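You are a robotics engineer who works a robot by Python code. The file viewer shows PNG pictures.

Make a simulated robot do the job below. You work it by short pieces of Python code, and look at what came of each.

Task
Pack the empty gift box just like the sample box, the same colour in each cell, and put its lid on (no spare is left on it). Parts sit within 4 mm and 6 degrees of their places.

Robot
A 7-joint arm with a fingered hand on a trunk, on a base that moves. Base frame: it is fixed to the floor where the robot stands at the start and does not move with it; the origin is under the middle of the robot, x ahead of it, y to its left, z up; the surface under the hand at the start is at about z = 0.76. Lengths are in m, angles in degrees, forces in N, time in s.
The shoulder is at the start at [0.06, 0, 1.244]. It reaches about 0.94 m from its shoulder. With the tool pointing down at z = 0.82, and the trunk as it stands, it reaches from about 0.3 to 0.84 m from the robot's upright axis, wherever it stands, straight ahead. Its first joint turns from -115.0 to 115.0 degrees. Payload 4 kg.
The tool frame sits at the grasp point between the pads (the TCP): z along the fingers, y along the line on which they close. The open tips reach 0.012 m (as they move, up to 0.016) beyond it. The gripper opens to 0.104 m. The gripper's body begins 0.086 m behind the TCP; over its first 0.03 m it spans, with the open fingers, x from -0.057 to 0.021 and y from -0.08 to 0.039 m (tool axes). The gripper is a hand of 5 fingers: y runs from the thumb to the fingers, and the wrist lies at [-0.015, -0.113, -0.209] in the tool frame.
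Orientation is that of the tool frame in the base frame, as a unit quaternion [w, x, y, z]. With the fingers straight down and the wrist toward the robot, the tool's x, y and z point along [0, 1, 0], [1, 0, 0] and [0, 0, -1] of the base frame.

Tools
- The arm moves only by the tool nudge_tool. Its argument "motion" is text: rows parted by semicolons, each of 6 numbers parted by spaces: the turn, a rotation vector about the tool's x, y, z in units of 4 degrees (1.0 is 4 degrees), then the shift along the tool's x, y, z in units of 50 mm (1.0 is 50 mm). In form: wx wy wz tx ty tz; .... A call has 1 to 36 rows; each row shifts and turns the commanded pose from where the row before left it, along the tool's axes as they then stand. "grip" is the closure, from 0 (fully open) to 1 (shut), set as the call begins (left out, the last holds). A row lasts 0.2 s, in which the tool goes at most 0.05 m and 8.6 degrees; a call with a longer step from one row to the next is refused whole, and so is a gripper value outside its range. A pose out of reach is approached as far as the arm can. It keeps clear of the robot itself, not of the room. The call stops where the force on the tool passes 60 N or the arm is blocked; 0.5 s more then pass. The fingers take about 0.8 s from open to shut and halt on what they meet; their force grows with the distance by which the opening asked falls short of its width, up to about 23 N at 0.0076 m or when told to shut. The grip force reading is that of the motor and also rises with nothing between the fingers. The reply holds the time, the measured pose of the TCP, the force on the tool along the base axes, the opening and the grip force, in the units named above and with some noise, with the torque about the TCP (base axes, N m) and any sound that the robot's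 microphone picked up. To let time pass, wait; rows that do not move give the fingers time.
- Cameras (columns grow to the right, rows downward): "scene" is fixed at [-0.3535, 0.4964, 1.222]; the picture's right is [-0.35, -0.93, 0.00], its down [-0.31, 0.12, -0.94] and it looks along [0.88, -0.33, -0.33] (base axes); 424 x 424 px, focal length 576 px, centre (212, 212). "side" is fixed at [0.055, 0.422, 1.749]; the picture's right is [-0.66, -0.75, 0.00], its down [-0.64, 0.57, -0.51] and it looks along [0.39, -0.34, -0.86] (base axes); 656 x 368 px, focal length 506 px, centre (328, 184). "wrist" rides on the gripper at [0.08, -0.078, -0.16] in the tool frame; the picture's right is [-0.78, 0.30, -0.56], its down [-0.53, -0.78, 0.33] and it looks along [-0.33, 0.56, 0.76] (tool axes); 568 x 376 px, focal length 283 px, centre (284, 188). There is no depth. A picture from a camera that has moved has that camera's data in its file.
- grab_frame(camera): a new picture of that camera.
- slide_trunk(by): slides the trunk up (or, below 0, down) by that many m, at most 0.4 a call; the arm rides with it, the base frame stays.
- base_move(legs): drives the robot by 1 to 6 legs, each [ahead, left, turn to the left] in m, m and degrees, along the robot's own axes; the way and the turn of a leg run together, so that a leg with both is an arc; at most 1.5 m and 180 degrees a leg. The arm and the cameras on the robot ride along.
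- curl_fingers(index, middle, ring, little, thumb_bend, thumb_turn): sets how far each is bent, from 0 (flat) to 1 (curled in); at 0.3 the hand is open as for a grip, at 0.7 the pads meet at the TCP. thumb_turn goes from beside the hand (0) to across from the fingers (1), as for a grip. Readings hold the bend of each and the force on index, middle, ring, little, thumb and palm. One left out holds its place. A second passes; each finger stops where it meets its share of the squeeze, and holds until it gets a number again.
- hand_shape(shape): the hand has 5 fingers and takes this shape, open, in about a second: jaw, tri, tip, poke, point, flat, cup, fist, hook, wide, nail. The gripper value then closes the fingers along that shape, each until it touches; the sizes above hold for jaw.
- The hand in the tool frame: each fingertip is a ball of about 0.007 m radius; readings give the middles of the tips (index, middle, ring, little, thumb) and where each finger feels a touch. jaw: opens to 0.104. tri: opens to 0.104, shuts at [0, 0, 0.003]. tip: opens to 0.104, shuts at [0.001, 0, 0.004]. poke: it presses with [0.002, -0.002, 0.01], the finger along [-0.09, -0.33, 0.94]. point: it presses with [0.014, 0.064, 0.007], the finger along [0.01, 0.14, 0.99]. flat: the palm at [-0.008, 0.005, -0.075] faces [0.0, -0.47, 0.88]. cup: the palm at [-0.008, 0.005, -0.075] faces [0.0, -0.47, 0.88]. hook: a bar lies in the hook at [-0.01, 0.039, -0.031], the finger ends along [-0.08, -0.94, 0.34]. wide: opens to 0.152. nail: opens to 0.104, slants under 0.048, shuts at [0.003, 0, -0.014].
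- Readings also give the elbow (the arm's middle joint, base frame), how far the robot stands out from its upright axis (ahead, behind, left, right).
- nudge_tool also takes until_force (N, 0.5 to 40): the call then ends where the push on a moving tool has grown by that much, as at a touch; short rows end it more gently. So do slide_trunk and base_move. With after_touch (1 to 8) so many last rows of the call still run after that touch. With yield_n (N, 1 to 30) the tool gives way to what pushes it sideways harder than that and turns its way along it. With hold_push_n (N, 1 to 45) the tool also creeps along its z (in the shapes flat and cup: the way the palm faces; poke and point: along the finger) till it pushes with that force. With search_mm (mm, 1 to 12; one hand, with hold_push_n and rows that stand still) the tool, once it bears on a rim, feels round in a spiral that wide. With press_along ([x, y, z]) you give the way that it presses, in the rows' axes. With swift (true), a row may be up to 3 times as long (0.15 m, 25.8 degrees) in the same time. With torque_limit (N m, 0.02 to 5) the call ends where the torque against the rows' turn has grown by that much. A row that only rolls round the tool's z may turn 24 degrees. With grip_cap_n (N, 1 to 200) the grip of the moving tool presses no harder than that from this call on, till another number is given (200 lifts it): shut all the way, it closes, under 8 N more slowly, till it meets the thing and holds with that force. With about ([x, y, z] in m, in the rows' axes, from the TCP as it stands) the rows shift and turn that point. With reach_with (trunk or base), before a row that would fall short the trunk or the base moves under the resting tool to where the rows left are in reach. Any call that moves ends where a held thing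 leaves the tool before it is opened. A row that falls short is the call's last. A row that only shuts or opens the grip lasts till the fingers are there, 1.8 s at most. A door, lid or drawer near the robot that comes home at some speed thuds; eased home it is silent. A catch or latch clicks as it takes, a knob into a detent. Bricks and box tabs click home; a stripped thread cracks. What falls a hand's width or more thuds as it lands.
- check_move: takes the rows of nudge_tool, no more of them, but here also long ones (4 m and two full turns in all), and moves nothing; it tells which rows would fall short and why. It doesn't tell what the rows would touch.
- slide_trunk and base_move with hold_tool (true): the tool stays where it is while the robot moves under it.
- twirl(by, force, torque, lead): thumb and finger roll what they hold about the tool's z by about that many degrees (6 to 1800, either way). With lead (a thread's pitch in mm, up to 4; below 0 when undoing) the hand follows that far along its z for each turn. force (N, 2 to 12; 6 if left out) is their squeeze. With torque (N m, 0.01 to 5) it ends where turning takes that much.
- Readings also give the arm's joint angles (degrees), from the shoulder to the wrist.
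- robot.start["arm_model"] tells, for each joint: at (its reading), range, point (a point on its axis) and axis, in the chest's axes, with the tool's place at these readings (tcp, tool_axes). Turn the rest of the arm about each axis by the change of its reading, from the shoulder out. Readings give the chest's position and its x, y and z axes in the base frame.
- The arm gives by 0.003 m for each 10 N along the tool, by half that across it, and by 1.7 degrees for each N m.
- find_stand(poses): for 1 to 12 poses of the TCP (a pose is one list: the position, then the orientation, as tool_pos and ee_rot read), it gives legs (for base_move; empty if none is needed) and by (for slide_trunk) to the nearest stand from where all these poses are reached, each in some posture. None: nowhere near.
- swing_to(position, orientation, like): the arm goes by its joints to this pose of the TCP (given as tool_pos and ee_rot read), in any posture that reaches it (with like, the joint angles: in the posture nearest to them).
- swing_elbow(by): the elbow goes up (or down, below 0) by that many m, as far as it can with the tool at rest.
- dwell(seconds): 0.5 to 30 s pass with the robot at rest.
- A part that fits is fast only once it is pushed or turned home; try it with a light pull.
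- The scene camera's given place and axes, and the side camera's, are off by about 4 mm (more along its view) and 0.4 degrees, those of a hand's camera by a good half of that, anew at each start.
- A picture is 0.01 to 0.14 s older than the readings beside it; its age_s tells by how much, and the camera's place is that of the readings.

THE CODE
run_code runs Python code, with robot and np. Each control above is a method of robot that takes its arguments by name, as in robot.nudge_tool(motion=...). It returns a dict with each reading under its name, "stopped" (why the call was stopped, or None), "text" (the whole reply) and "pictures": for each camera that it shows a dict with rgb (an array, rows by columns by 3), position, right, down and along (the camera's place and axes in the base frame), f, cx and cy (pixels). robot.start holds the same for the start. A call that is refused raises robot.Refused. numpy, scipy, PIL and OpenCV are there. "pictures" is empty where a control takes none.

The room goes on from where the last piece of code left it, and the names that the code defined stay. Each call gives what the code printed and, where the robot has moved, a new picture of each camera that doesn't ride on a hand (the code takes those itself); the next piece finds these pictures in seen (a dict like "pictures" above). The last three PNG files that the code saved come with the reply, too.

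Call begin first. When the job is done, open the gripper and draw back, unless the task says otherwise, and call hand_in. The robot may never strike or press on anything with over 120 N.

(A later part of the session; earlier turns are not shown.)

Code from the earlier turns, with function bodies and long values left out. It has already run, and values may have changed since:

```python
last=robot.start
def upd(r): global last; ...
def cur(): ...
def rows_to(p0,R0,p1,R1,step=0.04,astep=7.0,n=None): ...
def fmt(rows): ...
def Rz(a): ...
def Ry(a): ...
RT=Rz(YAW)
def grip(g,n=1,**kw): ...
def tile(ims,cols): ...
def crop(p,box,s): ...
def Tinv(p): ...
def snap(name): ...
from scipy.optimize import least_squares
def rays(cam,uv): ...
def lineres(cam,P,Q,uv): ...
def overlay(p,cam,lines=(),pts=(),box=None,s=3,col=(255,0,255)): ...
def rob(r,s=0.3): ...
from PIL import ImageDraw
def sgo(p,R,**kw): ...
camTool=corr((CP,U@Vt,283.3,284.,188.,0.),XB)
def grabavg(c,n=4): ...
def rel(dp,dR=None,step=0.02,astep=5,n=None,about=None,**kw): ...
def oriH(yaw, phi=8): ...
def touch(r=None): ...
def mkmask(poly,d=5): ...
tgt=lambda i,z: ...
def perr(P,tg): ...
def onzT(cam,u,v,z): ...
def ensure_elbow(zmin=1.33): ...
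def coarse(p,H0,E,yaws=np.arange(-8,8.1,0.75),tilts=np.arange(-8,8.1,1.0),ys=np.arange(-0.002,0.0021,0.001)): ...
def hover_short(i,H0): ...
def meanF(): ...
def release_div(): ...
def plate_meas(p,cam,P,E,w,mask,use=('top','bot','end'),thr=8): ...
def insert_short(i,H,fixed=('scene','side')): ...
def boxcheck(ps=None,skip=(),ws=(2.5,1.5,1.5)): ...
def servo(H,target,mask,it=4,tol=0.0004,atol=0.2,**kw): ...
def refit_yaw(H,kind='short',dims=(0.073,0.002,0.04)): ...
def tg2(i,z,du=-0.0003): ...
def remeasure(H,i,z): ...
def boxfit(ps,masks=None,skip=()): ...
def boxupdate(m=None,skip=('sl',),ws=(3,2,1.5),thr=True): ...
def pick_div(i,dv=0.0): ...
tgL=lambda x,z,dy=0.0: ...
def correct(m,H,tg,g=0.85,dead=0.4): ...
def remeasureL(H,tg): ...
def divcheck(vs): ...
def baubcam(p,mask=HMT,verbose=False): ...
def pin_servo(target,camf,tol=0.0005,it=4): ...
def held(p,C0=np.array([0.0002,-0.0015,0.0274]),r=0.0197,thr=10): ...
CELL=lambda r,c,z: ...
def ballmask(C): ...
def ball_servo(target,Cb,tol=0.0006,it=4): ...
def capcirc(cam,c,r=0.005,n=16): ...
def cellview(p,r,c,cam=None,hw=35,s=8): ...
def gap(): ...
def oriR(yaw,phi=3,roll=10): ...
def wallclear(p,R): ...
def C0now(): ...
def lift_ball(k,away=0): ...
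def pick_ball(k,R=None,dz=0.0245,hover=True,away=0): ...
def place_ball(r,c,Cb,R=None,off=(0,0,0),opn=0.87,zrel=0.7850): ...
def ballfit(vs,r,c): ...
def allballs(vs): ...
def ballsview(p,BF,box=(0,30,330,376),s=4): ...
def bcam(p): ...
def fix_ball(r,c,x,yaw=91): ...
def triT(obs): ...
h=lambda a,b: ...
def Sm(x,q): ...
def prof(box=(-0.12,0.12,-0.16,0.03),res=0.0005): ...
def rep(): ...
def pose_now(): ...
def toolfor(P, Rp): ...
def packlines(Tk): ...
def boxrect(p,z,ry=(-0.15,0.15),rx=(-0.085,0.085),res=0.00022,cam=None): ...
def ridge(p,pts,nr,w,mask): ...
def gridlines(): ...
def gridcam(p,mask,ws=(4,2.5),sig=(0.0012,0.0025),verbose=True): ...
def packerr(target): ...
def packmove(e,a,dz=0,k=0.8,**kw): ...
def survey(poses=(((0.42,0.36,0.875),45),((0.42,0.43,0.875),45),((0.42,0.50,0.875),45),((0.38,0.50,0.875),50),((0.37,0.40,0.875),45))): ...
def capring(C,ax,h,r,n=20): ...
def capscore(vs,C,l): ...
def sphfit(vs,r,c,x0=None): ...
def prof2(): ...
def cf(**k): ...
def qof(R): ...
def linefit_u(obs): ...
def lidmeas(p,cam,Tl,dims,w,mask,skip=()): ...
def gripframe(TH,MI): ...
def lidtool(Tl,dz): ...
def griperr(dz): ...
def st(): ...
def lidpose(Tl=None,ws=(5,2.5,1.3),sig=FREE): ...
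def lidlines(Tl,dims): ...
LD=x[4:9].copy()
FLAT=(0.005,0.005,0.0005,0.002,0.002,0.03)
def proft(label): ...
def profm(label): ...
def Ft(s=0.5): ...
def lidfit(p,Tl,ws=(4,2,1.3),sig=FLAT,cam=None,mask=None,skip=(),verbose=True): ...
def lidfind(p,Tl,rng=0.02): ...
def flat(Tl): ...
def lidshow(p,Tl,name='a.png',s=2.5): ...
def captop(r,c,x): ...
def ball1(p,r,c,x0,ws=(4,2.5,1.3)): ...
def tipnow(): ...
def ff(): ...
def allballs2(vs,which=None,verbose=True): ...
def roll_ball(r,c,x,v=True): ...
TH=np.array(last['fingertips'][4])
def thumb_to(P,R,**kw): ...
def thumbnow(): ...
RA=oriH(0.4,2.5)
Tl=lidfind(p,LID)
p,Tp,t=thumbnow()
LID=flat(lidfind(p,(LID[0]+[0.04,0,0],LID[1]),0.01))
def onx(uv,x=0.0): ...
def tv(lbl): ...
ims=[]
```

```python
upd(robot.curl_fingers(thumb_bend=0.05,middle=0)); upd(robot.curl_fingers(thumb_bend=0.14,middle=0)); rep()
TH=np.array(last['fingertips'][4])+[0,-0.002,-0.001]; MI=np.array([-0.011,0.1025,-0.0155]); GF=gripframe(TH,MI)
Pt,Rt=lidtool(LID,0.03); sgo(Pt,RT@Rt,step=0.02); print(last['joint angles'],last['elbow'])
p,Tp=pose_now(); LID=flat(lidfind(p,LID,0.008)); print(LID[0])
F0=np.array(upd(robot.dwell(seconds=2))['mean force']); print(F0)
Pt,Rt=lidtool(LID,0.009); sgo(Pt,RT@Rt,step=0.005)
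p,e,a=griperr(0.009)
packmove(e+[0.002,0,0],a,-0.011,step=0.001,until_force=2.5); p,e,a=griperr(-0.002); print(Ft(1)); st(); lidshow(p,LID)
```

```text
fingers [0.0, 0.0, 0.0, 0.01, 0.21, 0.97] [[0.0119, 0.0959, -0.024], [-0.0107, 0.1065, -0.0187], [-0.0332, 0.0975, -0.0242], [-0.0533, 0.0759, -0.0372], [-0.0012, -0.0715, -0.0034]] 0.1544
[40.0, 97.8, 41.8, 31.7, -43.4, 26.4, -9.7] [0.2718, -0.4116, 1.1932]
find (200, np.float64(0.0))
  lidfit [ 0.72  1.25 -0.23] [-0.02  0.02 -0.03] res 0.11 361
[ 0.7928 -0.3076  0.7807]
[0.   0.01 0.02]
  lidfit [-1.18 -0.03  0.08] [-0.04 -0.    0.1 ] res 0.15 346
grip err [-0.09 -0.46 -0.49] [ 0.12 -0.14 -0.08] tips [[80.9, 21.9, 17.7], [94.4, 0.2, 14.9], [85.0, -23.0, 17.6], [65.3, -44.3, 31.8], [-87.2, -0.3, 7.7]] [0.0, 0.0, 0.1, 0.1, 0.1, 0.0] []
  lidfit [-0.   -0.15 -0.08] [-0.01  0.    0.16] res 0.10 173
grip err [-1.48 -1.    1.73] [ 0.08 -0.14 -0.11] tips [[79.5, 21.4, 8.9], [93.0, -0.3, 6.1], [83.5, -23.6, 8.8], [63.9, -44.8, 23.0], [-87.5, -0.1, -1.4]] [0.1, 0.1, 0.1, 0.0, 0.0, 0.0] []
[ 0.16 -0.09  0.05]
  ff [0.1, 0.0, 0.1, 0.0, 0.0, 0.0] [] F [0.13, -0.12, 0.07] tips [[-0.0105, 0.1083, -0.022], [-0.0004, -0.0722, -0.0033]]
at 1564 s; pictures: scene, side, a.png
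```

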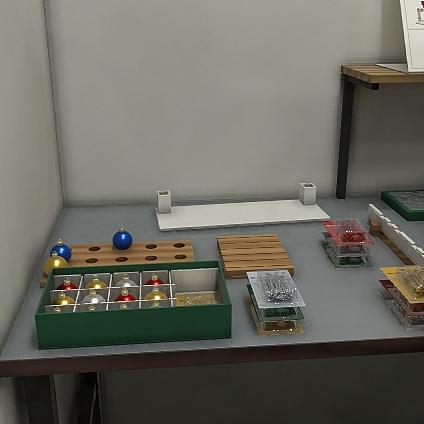

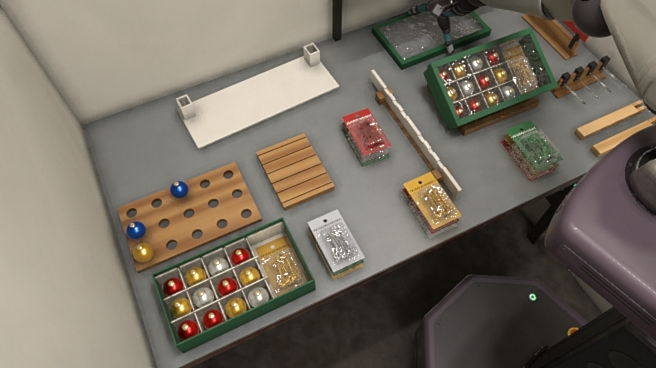

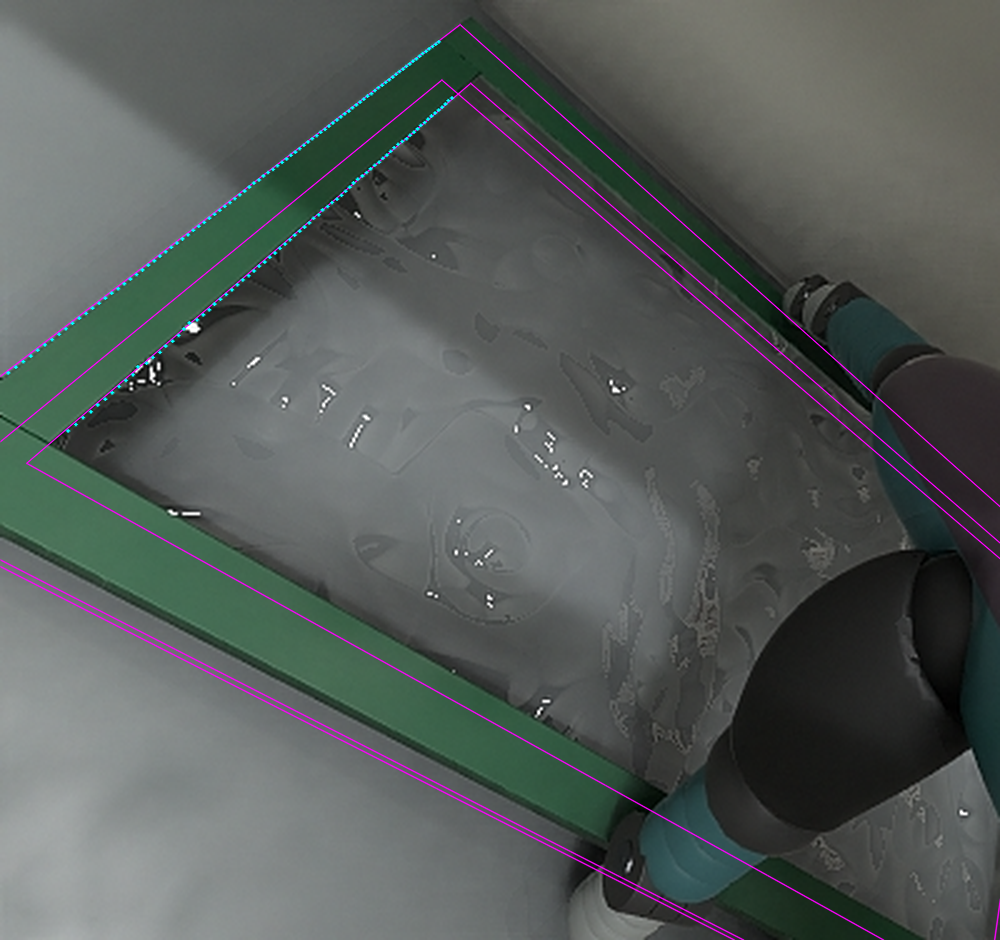

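```python
upd(robot.nudge_tool(motion='0 0 0 0 0 0',grip_cap_n=14))
for m in (0.15,0.3):
    upd(robot.curl_fingers(middle=m)); st()
print(Ft(1)); sc0=grabavg('scene',4)
for i in range(5):
    rel([0,0,0.0012],step=0.0005); f=Ft(0.6); p,Tp=pose_now()
    print(i,'z %.4f'%Tp[0][2],f,last['finger forces'][1],last['finger forces'][4],touch(),np.array(last['fingertips'])[[1,4]].tolist())
    if last['finger forces'][4]<0.3: break
sc=grabavg('scene',4); tile([crop(sc0,(370,180,424,240),10),crop(sc,(370,180,424,240),10)],2).save('b.png')
```

```text
ff [0.0, 4.5, 0.0, 0.0, 4.0, 0.0] ['touch: [-, [-0.0109, 0.0971, -0.0166], -, -, [-0.0032, -0.0625, -0.0065]]'] F [0.51, 0.46, 2.37] tips [[-0.0121, 0.1035, -0.0164], [-0.0028, -0.0719, -0.0041]]
  ff [0.1, 3.6, 0.1, 0.0, 2.8, 0.1] ['touch: [-, [-0.0108, 0.0962, -0.0166], -, -, [-0.0089, -0.0648, -0.007]]'] F [-0.1, 0.4, 3.51] tips [[-0.0114, 0.1022, -0.0159], [-0.0106, -0.0734, -0.0055]]
[-0.05 -0.76  3.58]
0 z 0.7714 [ 0.4  -0.97  3.49] 3.4 2.3 ['touch: [-, [-0.0109, 0.096, -0.0155], -, -, [-0.0077, -0.0645, -0.0068]]'] [[-0.0104, 0.1029, -0.015], [-0.0085, -0.0726, -0.0059]]
1 z 0.7726 [ 0.42 -0.96  2.53] 3.2 1.9 ['touch: [-, [-0.0111, 0.0957, -0.0152], -, -, [-0.0079, -0.0646, -0.0059]]'] [[-0.0104, 0.1029, -0.015], [-0.0085, -0.0726, -0.0059]]
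2 z 0.7734 [ 0.14 -0.21  2.02] 2.9 1.9 ['touch: [-, [-0.0111, 0.0955, -0.0137], -, -, [-0.0077, -0.0658, -0.005]]'] [[-0.0109, 0.1021, -0.014], [-0.0085, -0.0726, -0.0059]]
3 z 0.7742 [0.67 0.49 1.6 ] 2.6 1.5 ['touch: [-, [-0.0107, 0.0956, -0.0131], -, -, [-0.0084, -0.065, -0.0041]]'] [[-0.0111, 0.1007, -0.0135], [-0.0074, -0.0724, -0.0061]]
4 z 0.7779 [-0.55  0.08  3.1 ] 3.0 3.5 ['touch: [-, [-0.0115, 0.0882, -0.0096], -, -, [-0.0209, -0.0686, -0.0005]]'] [[-0.0116, 0.0962, -0.0087], [-0.0214, -0.0692, -0.0061]]
at 1578 s; pictures: scene, side, b.png
```

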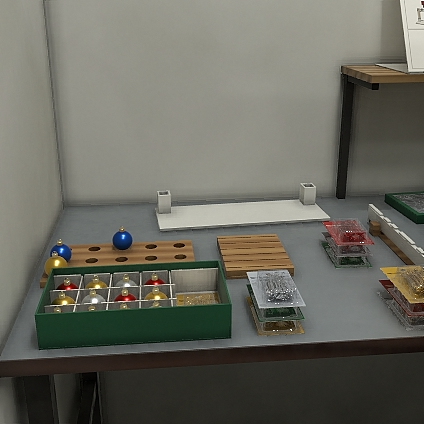

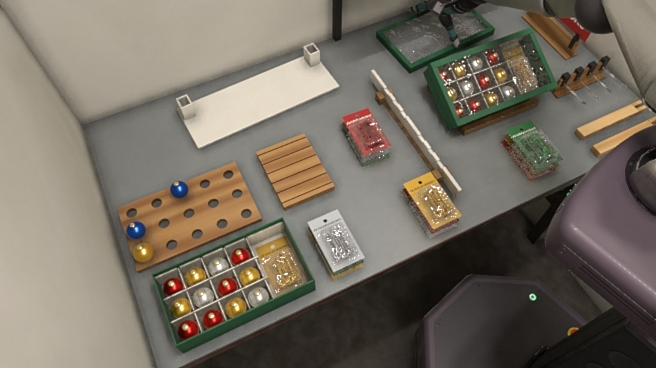

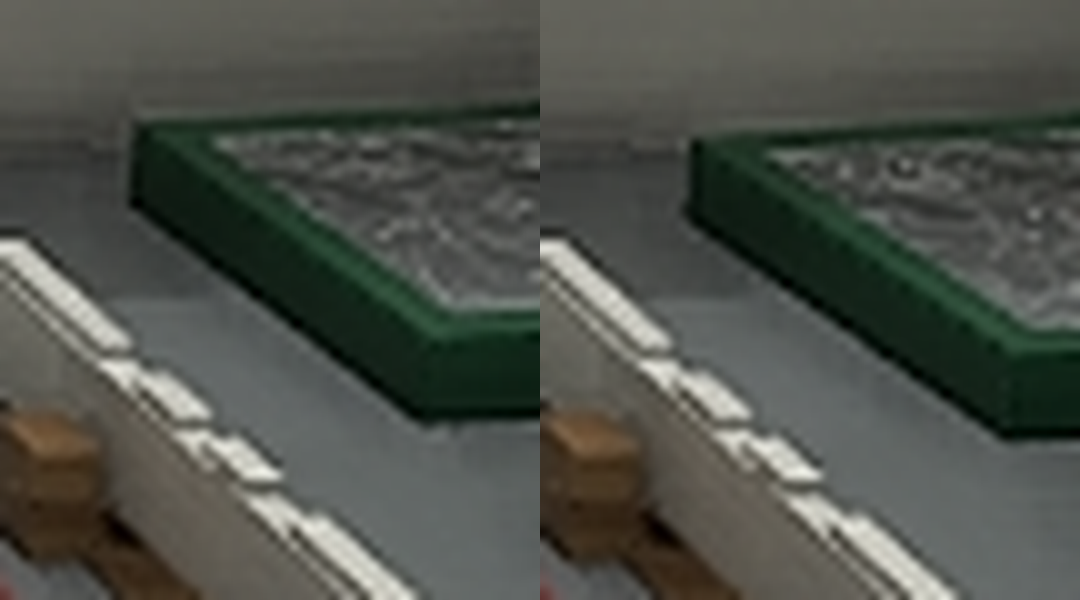

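```python
upd(robot.nudge_tool(motion='0 0 0 0 0 0',grip_cap_n=200))
for i in range(3): upd(robot.curl_fingers(middle=0))
for i in range(4):
    p0=Tinv(cur()[0])
    if p0[2]<0.80: rel([0,0,0.803-p0[2]],step=0.006)
sgo((0.755,-0.305,0.815),oriH(0.4,8),step=0.015)
upd(robot.hand_shape(shape='jaw')); grip(0,3); rep(); TH=np.array(last['fingertips'][4])
HMJ=mkmask([(283,165),(300,152),(365,132),(568,200),(568,376),(300,376),(232,356),(228,320),(285,285),(310,240),(345,212),(318,205),(283,190)],7); HML=HMJ
p,Tp=pose_now(); LID=flat(lidfind(p,LID,0.03)); LID=flat(lidfit(p,LID,(10,6,3,1.3),(0.02,0.02,0.0005,0.002,0.002,0.1))); print(LID[0],np.degrees(np.arctan2(LID[1][1,0],LID[1][0,0]))); lidshow(p,LID)
```

```text
jaw [0.3, 0.3, 0.3, 0.31, 0.35, 0.97] [[0.0055, 0.0591, 0.0027], [-0.0105, 0.0584, 0.004], [-0.0289, 0.0604, 0.0004], [-0.0428, 0.0564, -0.0181], [0.0, -0.0583, 0.0016]] 0.0977
find (167, np.float64(-0.009999999999999981))
  lidfit [ 2.78 -6.77  0.77] [ 0.04 -0.06  4.  ] res 0.12 405
  lidfit [ 0.01 -0.    0.77] [ 0.04 -0.05  0.01] res 0.12 405
[ 0.7857 -0.3143  0.7807] 5.1074394839014925
at 1587 s; pictures: scene, side, a.png
```

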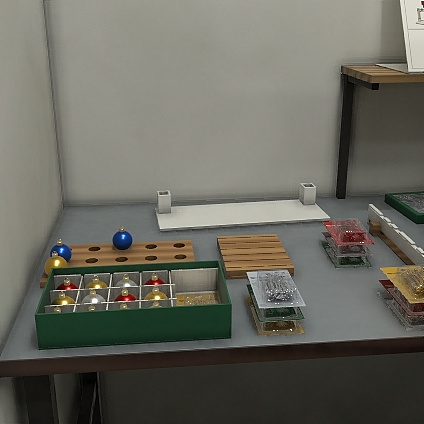

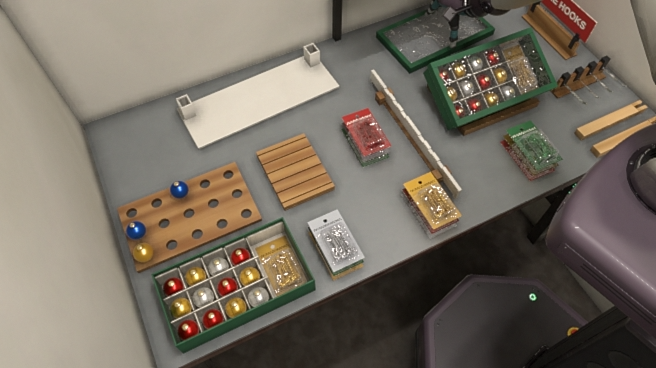

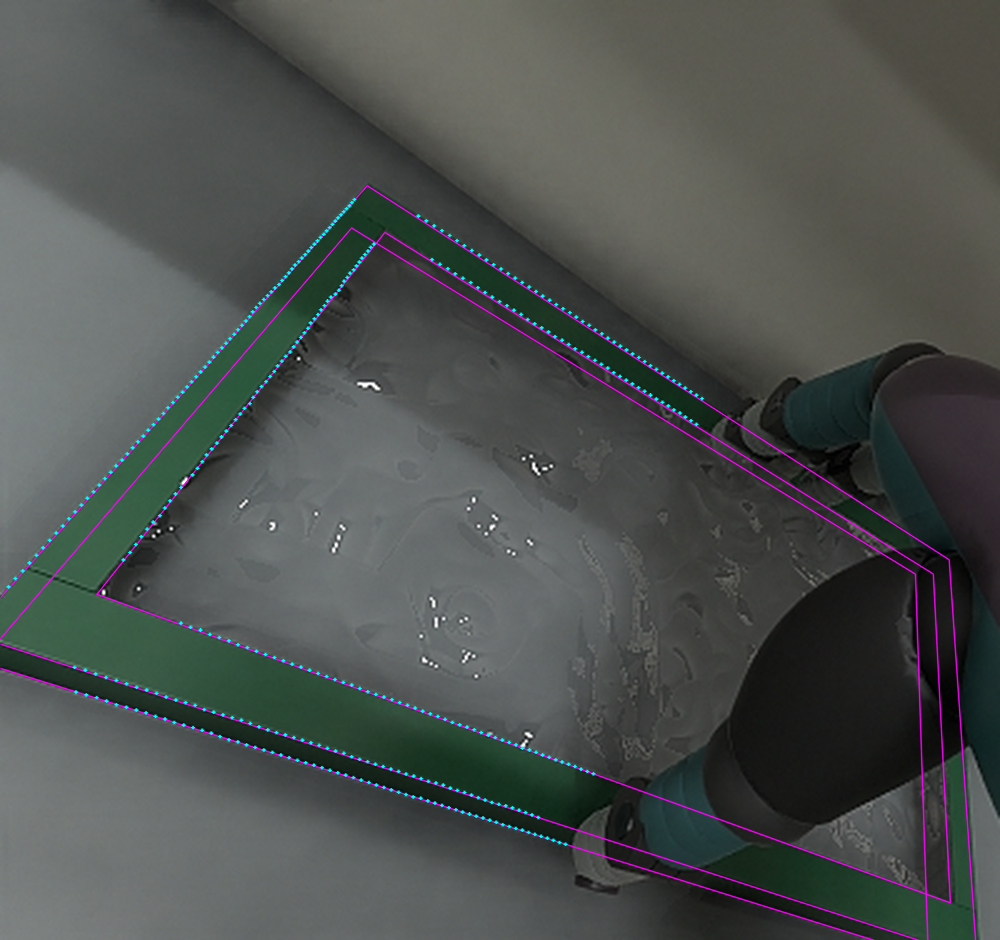

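```python
RA=oriH(0.4,17)
thumb_to((0.692,-0.315,0.80),RA,step=0.015,astep=4); print(last['joint angles'],last['elbow'])
p,Tp,t=thumbnow(); print(t)
rel(np.array([0.692,-0.315,0.778])-t,step=0.005,until_force=2); p,Tp,t=thumbnow(); print(t,touch())
rel(np.array([0.693,-0.315,0.7695])-t,step=0.002,until_force=2); p,Tp,t=thumbnow(); print(t,touch(),last['finger forces'])
F0=np.array(upd(robot.dwell(seconds=1.5))['mean force']); print(F0)
rel([0.034,0,0],step=0.004,until_force=2.5); p,Tp,t=thumbnow(); print(t,touch(),last['finger forces'],Ft())
for i in range(8):
    rel([0.003,0,0.7695-t[2] if abs(0.7695-t[2])>0.001 else 0],step=0.001,until_force=3); p,Tp,t=thumbnow(); print(t,touch(),last['finger forces'][4])
    if last['finger forces'][4]>2: break
print(Ft(),last['joint angles'],last['elbow'])
LID=flat(lidfind(p,(np.array([0.826,-0.314,0.7807]),Rz(0.4)),0.006)); print(LID[0],np.degrees(np.arctan2(LID[1][1,0],LID[1][0,0]))); lidshow(p,LID)
```

```text
[33.5, 83.6, 3.5, 63.3, -33.2, -22.5, 17.5] [0.2964, -0.3811, 1.2784]
[ 0.6925 -0.3155  0.7989]
[ 0.6921 -0.3147  0.7784] []
[ 0.6929 -0.3157  0.7689] [] [0.0, 0.0, 0.0, 0.0, 0.1, 0.0]
[ 0.28 -0.21 -0.16]
[ 0.7253 -0.3148  0.7683] [] [0.1, 0.0, 0.0, 0.0, 0.2, 0.1] [0.02 0.44 0.19]
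[ 0.728  -0.3147  0.7698] [] 0.0
[ 0.7303 -0.3154  0.7707] [] 0.1
[ 0.734  -0.3147  0.7697] [] 0.1
[ 0.7368 -0.3139  0.7692] [] 0.2
[ 0.7404 -0.314   0.7694] [] 0.2
[ 0.7419 -0.314   0.7693] ['touch: [-, -, -, -, [0.0001, -0.0543, 0.0035]]'] 2.4
[-2.84 -0.02  0.13] [35.2, 95.3, 13.2, 42.0, -50.0, -11.1, 25.9] [0.2894, -0.3913, 1.2062]
find (285, np.float64(0.002))
  lidfit [ 0.37 -0.07  0.82] [ 0.05  0.06 -0.1 ] res 0.22 297
[ 0.8284 -0.3141  0.7807] 0.29524820155905873
at 1609 s; pictures: scene, side, a.png
```

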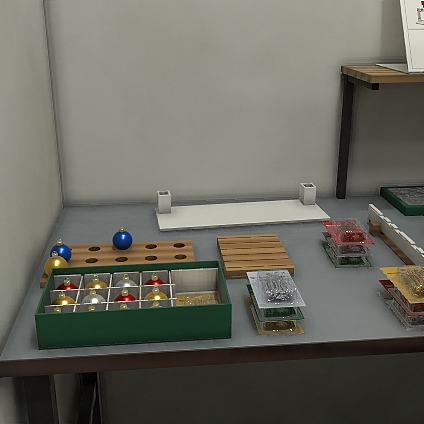

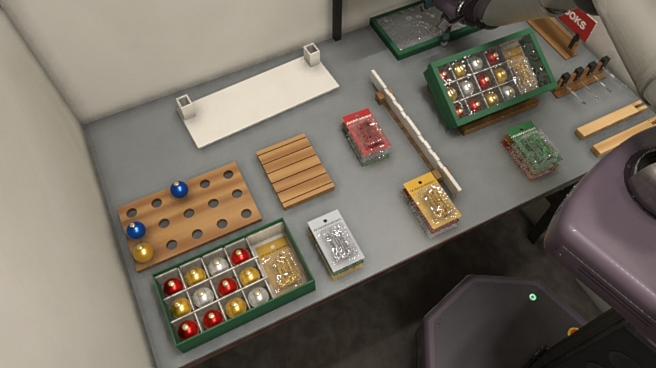

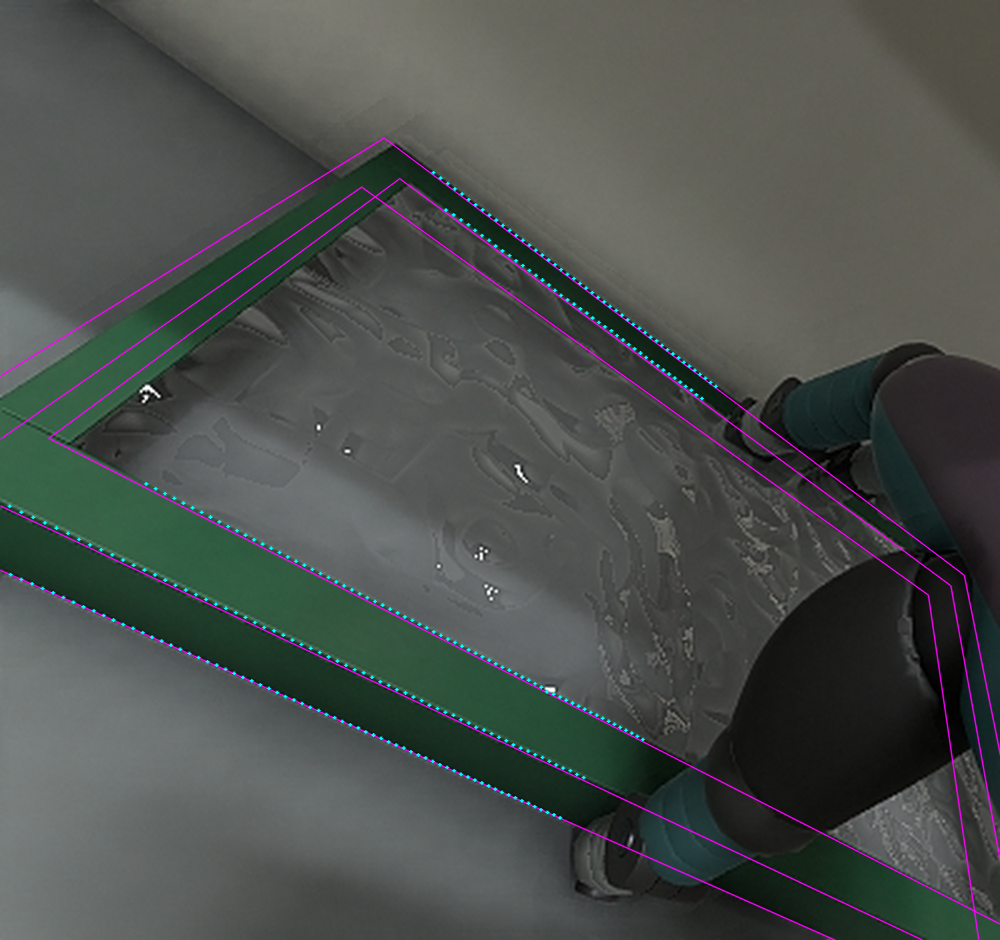

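```python
def lidfind2(p,Tl,rng=0.012,sig=FLAT):
    for ax,key in ((0,'u'),(1,'v')):
        best=None
        for d in np.arange(-rng,rng+1e-6,0.0015):
            M=lidmeas(p,p['cam'],(Tl[0]+Tl[1][:,ax]*d,Tl[1]),LD,3,HML); n=sum(len(uv) for k,uv in M if k[0][1]==key)
            if best is None or n>best[0]: best=(n,d)
        Tl=(Tl[0]+Tl[1][:,ax]*best[1],Tl[1])
    return lidfit(p,Tl,(4,2.5,1.3),sig)
LID=flat(lidfind2(p,LID)); print(LID[0])
rel([-0.003,0,0],step=0.001); p,Tp,t=thumbnow(); rel([0,LID[0][1]-t[1]+0.002,0],step=0.002)
for i in range(6):
    rel([0,0,-0.0007],step=0.0007)
    if last['finger forces'][4]>0.3: break
p,Tp,t=thumbnow(); print('down',t,touch(),last['finger forces'][4])
if last['finger forces'][4]>0.3: rel([0,0,0.0006],step=0.0006)
for i in range(8):
    rel([0.001,0,0],step=0.001)
    if last['finger forces'][4]>3.2: break
p,Tp,t=thumbnow(); print('pressed',t,touch(),last['finger forces'][4],Ft())
UW=LID[0][0]+LD[0]; LW=2*LD[0]; LH=LD[2]; VC=LID[0][1]; RY=Rz(0.35)
H0=t[2]-0.760; RE=(UW-LW)-t[0]; print(UW,H0,RE)
def lidat(phi):
    f=np.radians(phi); a=np.array([-np.cos(f),0,np.sin(f)]); n=np.array([np.sin(f),0,np.cos(f)]); B=np.array([UW-LH*np.sin(f),VC,0.760])
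    return B,a,n
def lidT(phi):
    B,a,n=lidat(phi); return (B+a*LW/2+n*LH, RY@np.stack([-a,[0,1,0],n],1))
def pitch(phi): return 17+0.55*phi
def thumbat(phi):
    B,a,n=lidat(phi); rho=np.radians(phi+pitch(phi)-17); h=H0-0.007*rho
    if h>=0: return B+a*(LW+RE)+n*h
    psi=-h/0.007; return B+a*LW+RE*(a*np.cos(psi)-n*np.sin(psi))
PHI=0
def tilt_to(phi,da=0.0):
    global PHI
    n=int(np.ceil(abs(phi-PHI)/1.25)); ph=np.linspace(PHI,phi,n+1); p0,R0=cur(); THn=np.array(last['fingertips'][4]); rows=[]
    Rp=R0; Pp=p0; t0=p0+R0@THn
    for k in range(1,n+1):
        dR=RT@RY@Ry(-(pitch(ph[k])-pitch(ph[0])))@RY.T@RT.T; Rk=dR@R0
        tk=t0+RT@RY@(thumbat(ph[k])-thumbat(ph[0])-lidat(ph[k])[1]*da*k/n); Pk=tk-Rk@THn
        rows+=list(rows_to(Pp,Rp,Pk,Rk,0.02,7,1)); Pp,Rp=Pk,Rk
    r=upd(robot.nudge_tool(motion=fmt(rows))); PHI=phi
    if r['stopped']: print('STOPPED',r['stopped'])
def phifit(p,phi0):
    best=None
    for ph in np.arange(max(0,phi0-8),phi0+5,0.5):
        M=lidmeas(p,p['cam'],lidT(ph),LD,3,HML); n=sum(len(uv) for k,uv in M)
        if best is None or n>best[0]: best=(n,ph)
    Tl=lidfit(p,lidT(best[1]),(4,2.5,1.3),(0.002,0.003,0.002,0.01,0.02,0.01),verbose=False)
    return Tl,np.degrees(np.arcsin(-Tl[1][2,0])),best[0]
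def tstate():
    p,Tp,t=thumbnow(); Tl,ph,n=phifit(p,PHI); q=Tl[1].T@(t-Tl[0])+[LD[0],0,LH]
    print('PHI',PHI,'seen %.1f'%ph,n,'thumb rel edge (in,along,up) mm',(q*1000).round(1),'f',last['finger forces'],touch(),'F',(RT.T@(np.array(last['wrist_force'])-F0)).round(1),'j',last['joint angles'][3:6]); return p,Tl,q
tilt_to(4); p,Tl,q=tstate()
tilt_to(10,0.0005*(3.5-last['finger forces'][4])); p,Tl,q=tstate(); lidshow(p,Tl)
```

```text
lidfit [ 0.05 -0.29  0.75] [ 0.03  0.05 -0.01] res 0.22 417
[ 0.8284 -0.3174  0.7807]
down [ 0.7414 -0.3138  0.7695] ['touch: [-, -, -, -, [0.001, -0.0534, 0.0044]]'] 1.9
pressed [ 0.7421 -0.3144  0.7687] ['touch: [-, -, -, -, [0.0003, -0.0523, 0.004]]'] 3.7 [-4.02  0.57 -0.29]
0.9089553610114446 0.00865611422135526 0.005798247923415767
PHI 4 seen 4.6 407 thumb rel edge (in,along,up) mm [-4.5  4.8  5.8] f [0.0, 0.0, 0.0, 0.1, 4.0, 0.0] ['touch: [-, -, -, -, [0.0008, -0.0533, 0.0034]]'] F [-4.1  1.1  0.6] j [46.1, -42.6, -15.6]
PHI 10 seen 10.4 446 thumb rel edge (in,along,up) mm [-3.1  4.6  4.6] f [0.0, 0.0, 0.1, 0.0, 2.5, 0.0] ['touch: [-, -, -, -, [-0.0006, -0.0536, 0.0055]]'] F [-3.  -0.4  0.1] j [51.2, -34.8, -21.5]
at 1621 s; pictures: scene, side, a.png
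```

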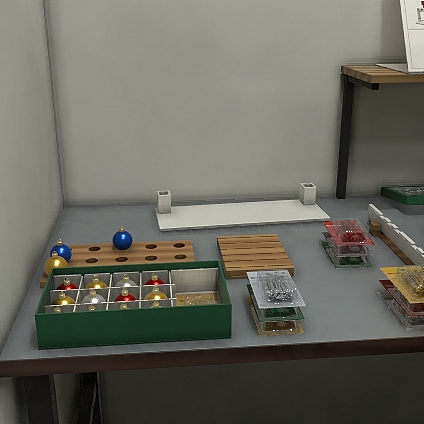

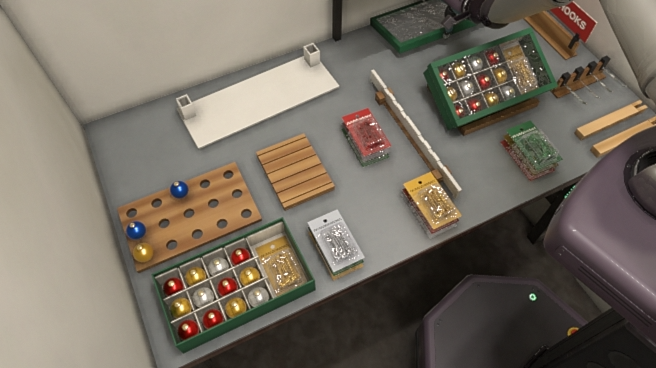

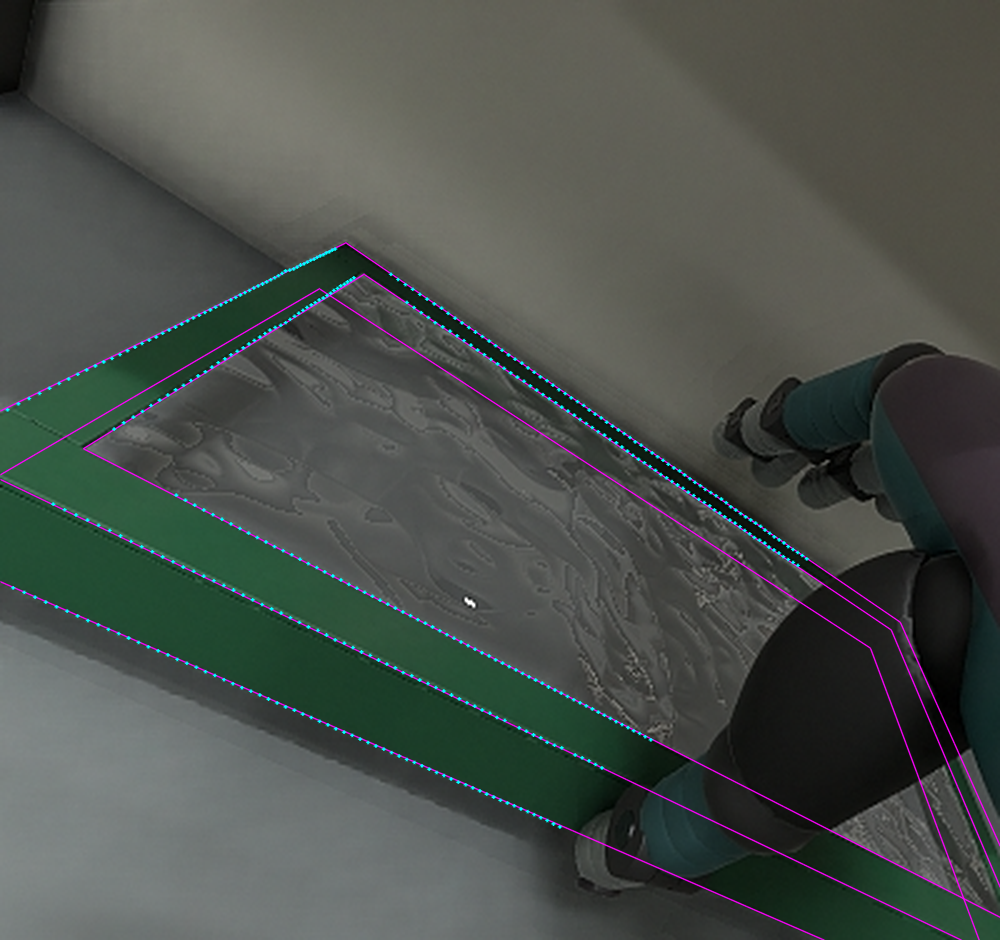

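```python
for ph in (16,22,28,34,40):
    tilt_to(ph,float(np.clip(0.0005*(3.3-last['finger forces'][4]),-0.001,0.001))); p,Tl,q=tstate()
    if last['finger forces'][4]<1.0: break
lidshow(p,Tl); print(last['elbow'],Tinv(cur()[0]))
crop(grabavg('scene',4),(354,140,424,230),10).save('b.png')
```

```text
PHI 16 seen 16.4 426 thumb rel edge (in,along,up) mm [-1.7  4.7  3.5] f [0.0, 0.0, 0.1, 0.1, 3.5, 0.1] ['touch: [-, -, -, -, [0.0005, -0.0535, 0.0053]]'] F [-3.8  0.1  0.9] j [54.9, -31.1, -26.1]
PHI 22 seen 22.3 409 thumb rel edge (in,along,up) mm [-0.9  5.2  2.8] f [0.0, 0.0, 0.0, 0.0, 3.7, 0.1] ['touch: [-, -, -, -, [0.0006, -0.0548, 0.0051]]'] F [-4.8 -0.4  0.8] j [57.6, -28.5, -30.4]
PHI 28 seen 27.6 361 thumb rel edge (in,along,up) mm [-4.7  2.3  4.9] f [0.1, 0.0, 0.0, 0.0, 3.6, 0.1] ['touch: [-, -, -, -, [0.0004, -0.0561, 0.0073]]'] F [-4.   0.4  2.2] j [59.4, -27.2, -34.1]
PHI 34 seen 33.9 269 thumb rel edge (in,along,up) mm [-4.4  2.6  4.3] f [0.1, 0.0, 0.1, 0.0, 3.3, 0.0] ['touch: [-, -, -, -, [-0.0002, -0.0558, 0.0077]]'] F [-3.5  0.5  1.9] j [60.5, -26.0, -37.4]
PHI 40 seen 38.2 185 thumb rel edge (in,along,up) mm [-10.5   4.3   3.4] f [0.0, 0.0, 0.0, 0.1, 3.1, 0.0] ['touch: [-, -, -, -, [0.0013, -0.0547, 0.0075]]'] F [-3.   0.   1.7] j [60.9, -25.3, -40.3]
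[0.2925, -0.3824, 1.2829] [ 0.8126 -0.3142  0.9082]
at 1637 s; pictures: scene, side, a.png, b.png
```

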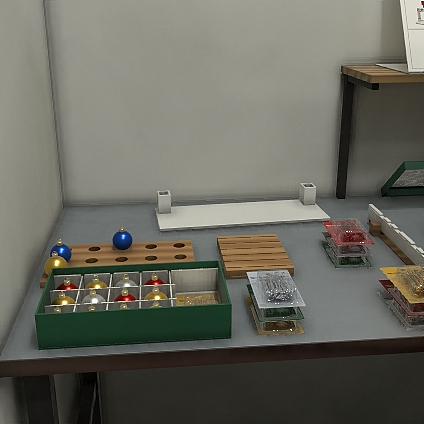

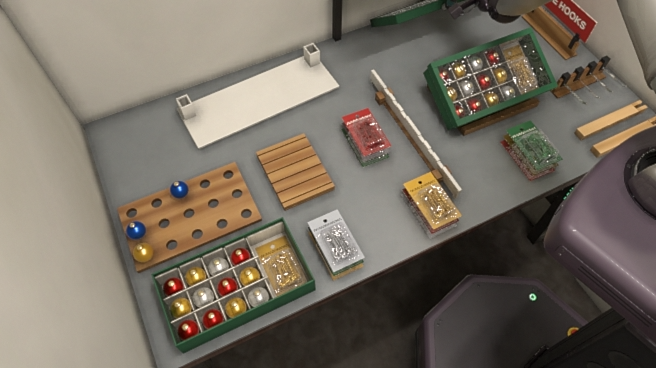

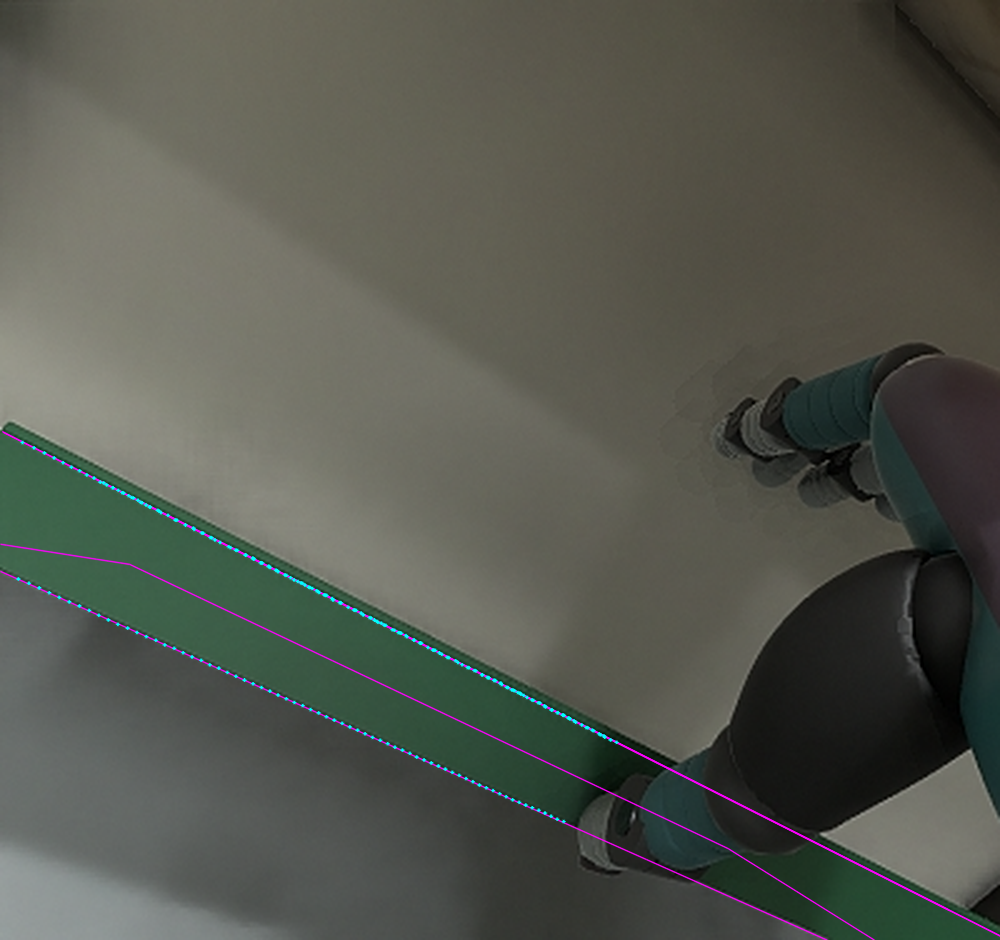

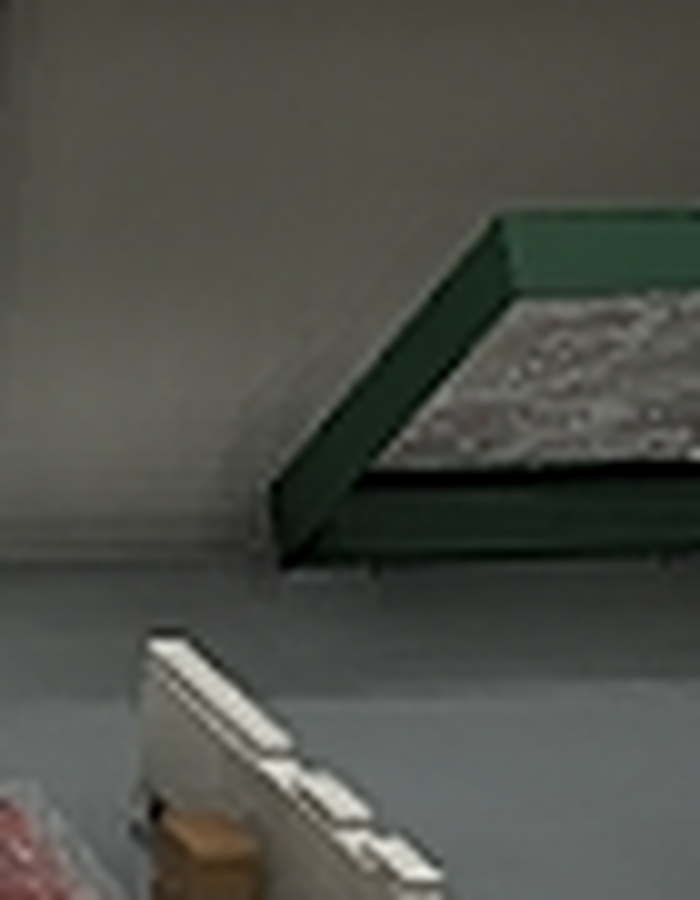

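```python
import re
def touches():
    t=touch()
    if not t: return [None]*5
    return eval(t[0].split('touch:')[1].replace('-,','None,').replace('-]','None]'))
def phifit1(p,phi0):
    ph=phi0; cam=p['cam']
    for w in (10,4,2):
        M=lidmeas(p,cam,lidT(ph),LD,w,HML,skip=('wu','wv','tv','bv',('tu',1),('bu',1),('tu',-1)))
        if not M: return ph,0
        f=lambda x: np.concatenate([rob(lineres(cam,*lidlines(lidT(x[0]),LD)[j][:2],uv)) for j,uv in M])
        ph=least_squares(f,[ph]).x[0]
    return ph,sum(len(uv) for j,uv in M)
def tstate():
    p,Tp,t=thumbnow(); ph,n=phifit1(p,PHI); B,a,nn=lidat(ph); E=B+a*LW; c=touches()[4]
    rel_=lambda X:(np.array([-(X-E)@a,(X-E)@nn])*1000).round(1)
    print('PHI',PHI,'seen %.1f'%ph,n,'thumb (in,up)',rel_(t),'contact',None if c is None else rel_(Tp[0]+Tp[1]@np.array(c)),'f',last['finger forces'],'F',(RT.T@(np.array(last['wrist_force'])-F0)).round(1),'TCP',Tp[0].round(3)); return p,ph
p,ph=tstate()
for ph_ in (44,48):
    tilt_to(ph_,float(np.clip(0.0005*(3.3-last['finger forces'][4]),-0.001,0.001))); p,ph=tstate()
    if last['finger forces'][4]<1.0: break
overlay(p,p['cam'],[v[:2] for v in lidlines(lidT(ph),LD).values()],box=(0,0,568,376),s=2).save('a.png')
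```

```text
PHI 40 seen 40.9 67 thumb (in,up) [-6.9  2.5] contact [0.4 1.8] f [0.1, 0.0, 0.0, 0.1, 1.6, 0.1] F [-1.6 -0.3  0.8] TCP [ 0.813 -0.314  0.908]
PHI 44 seen 43.8 28 thumb (in,up) [-7.7  3.6] contact [-1.1  4.6] f [0.0, 0.1, 0.0, 0.0, 3.0, 0.0] F [-2.6 -0.1  2. ] TCP [ 0.818 -0.314  0.917]
PHI 48 seen 48.3 39 thumb (in,up) [-6.9  1.6] contact [-0.8  2.2] f [0.0, 0.1, 0.0, 0.0, 3.7, 0.0] F [-3.7 -0.5  3.2] TCP [ 0.824 -0.313  0.926]
at 1643 s; pictures: scene, side, a.png
```

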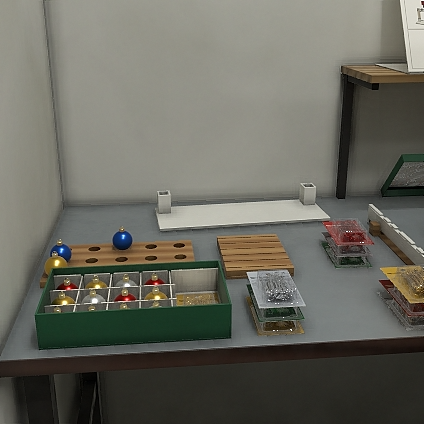

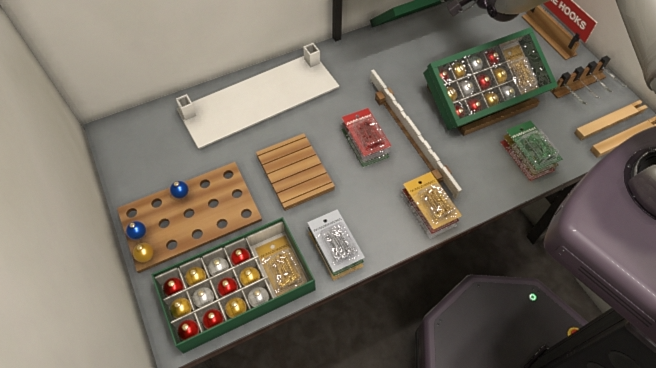

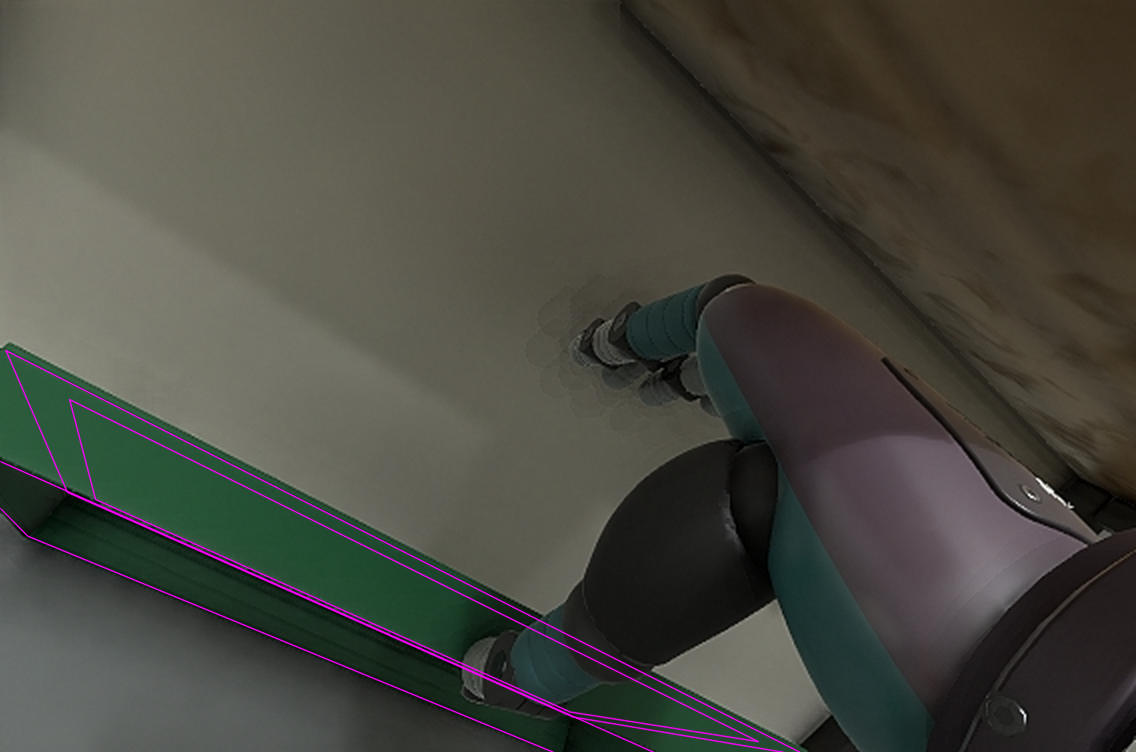

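```python
import inspect
p,ph=tstate()
from PIL import Image
Image.fromarray(p['rgb'].astype(np.uint8)).resize((1136,752),Image.LANCZOS).save('w.png')
for c in ['scene','side']:
    q=robot.grab_frame(camera=c)['pictures'][c]
    Image.fromarray(q['rgb']).resize((q['rgb'].shape[1]*2,q['rgb'].shape[0]*2),Image.LANCZOS).save(c+'.png')
print(LW,LH,H0,RE,RY,UW,VC)
```

```text
PHI 48 seen 48.3 41 thumb (in,up) [-6.1  1.8] contact [-1.   1.8] f [0.0, 0.0, 0.1, 0.0, 3.5, 0.1] F [-2.8  0.2  2.2] TCP [ 0.824 -0.313  0.926]
0.16103530586752698 0.020622529269504 0.00865611422135526 0.005798247923415767 [[ 1.     -0.0061  0.    ]
 [ 0.0061  1.      0.    ]
 [ 0.      0.      1.    ]] 0.9089553610114446 -0.31736205069369827
at 1646 s; pictures: scene, side, w.png, scene.png, side.png
```

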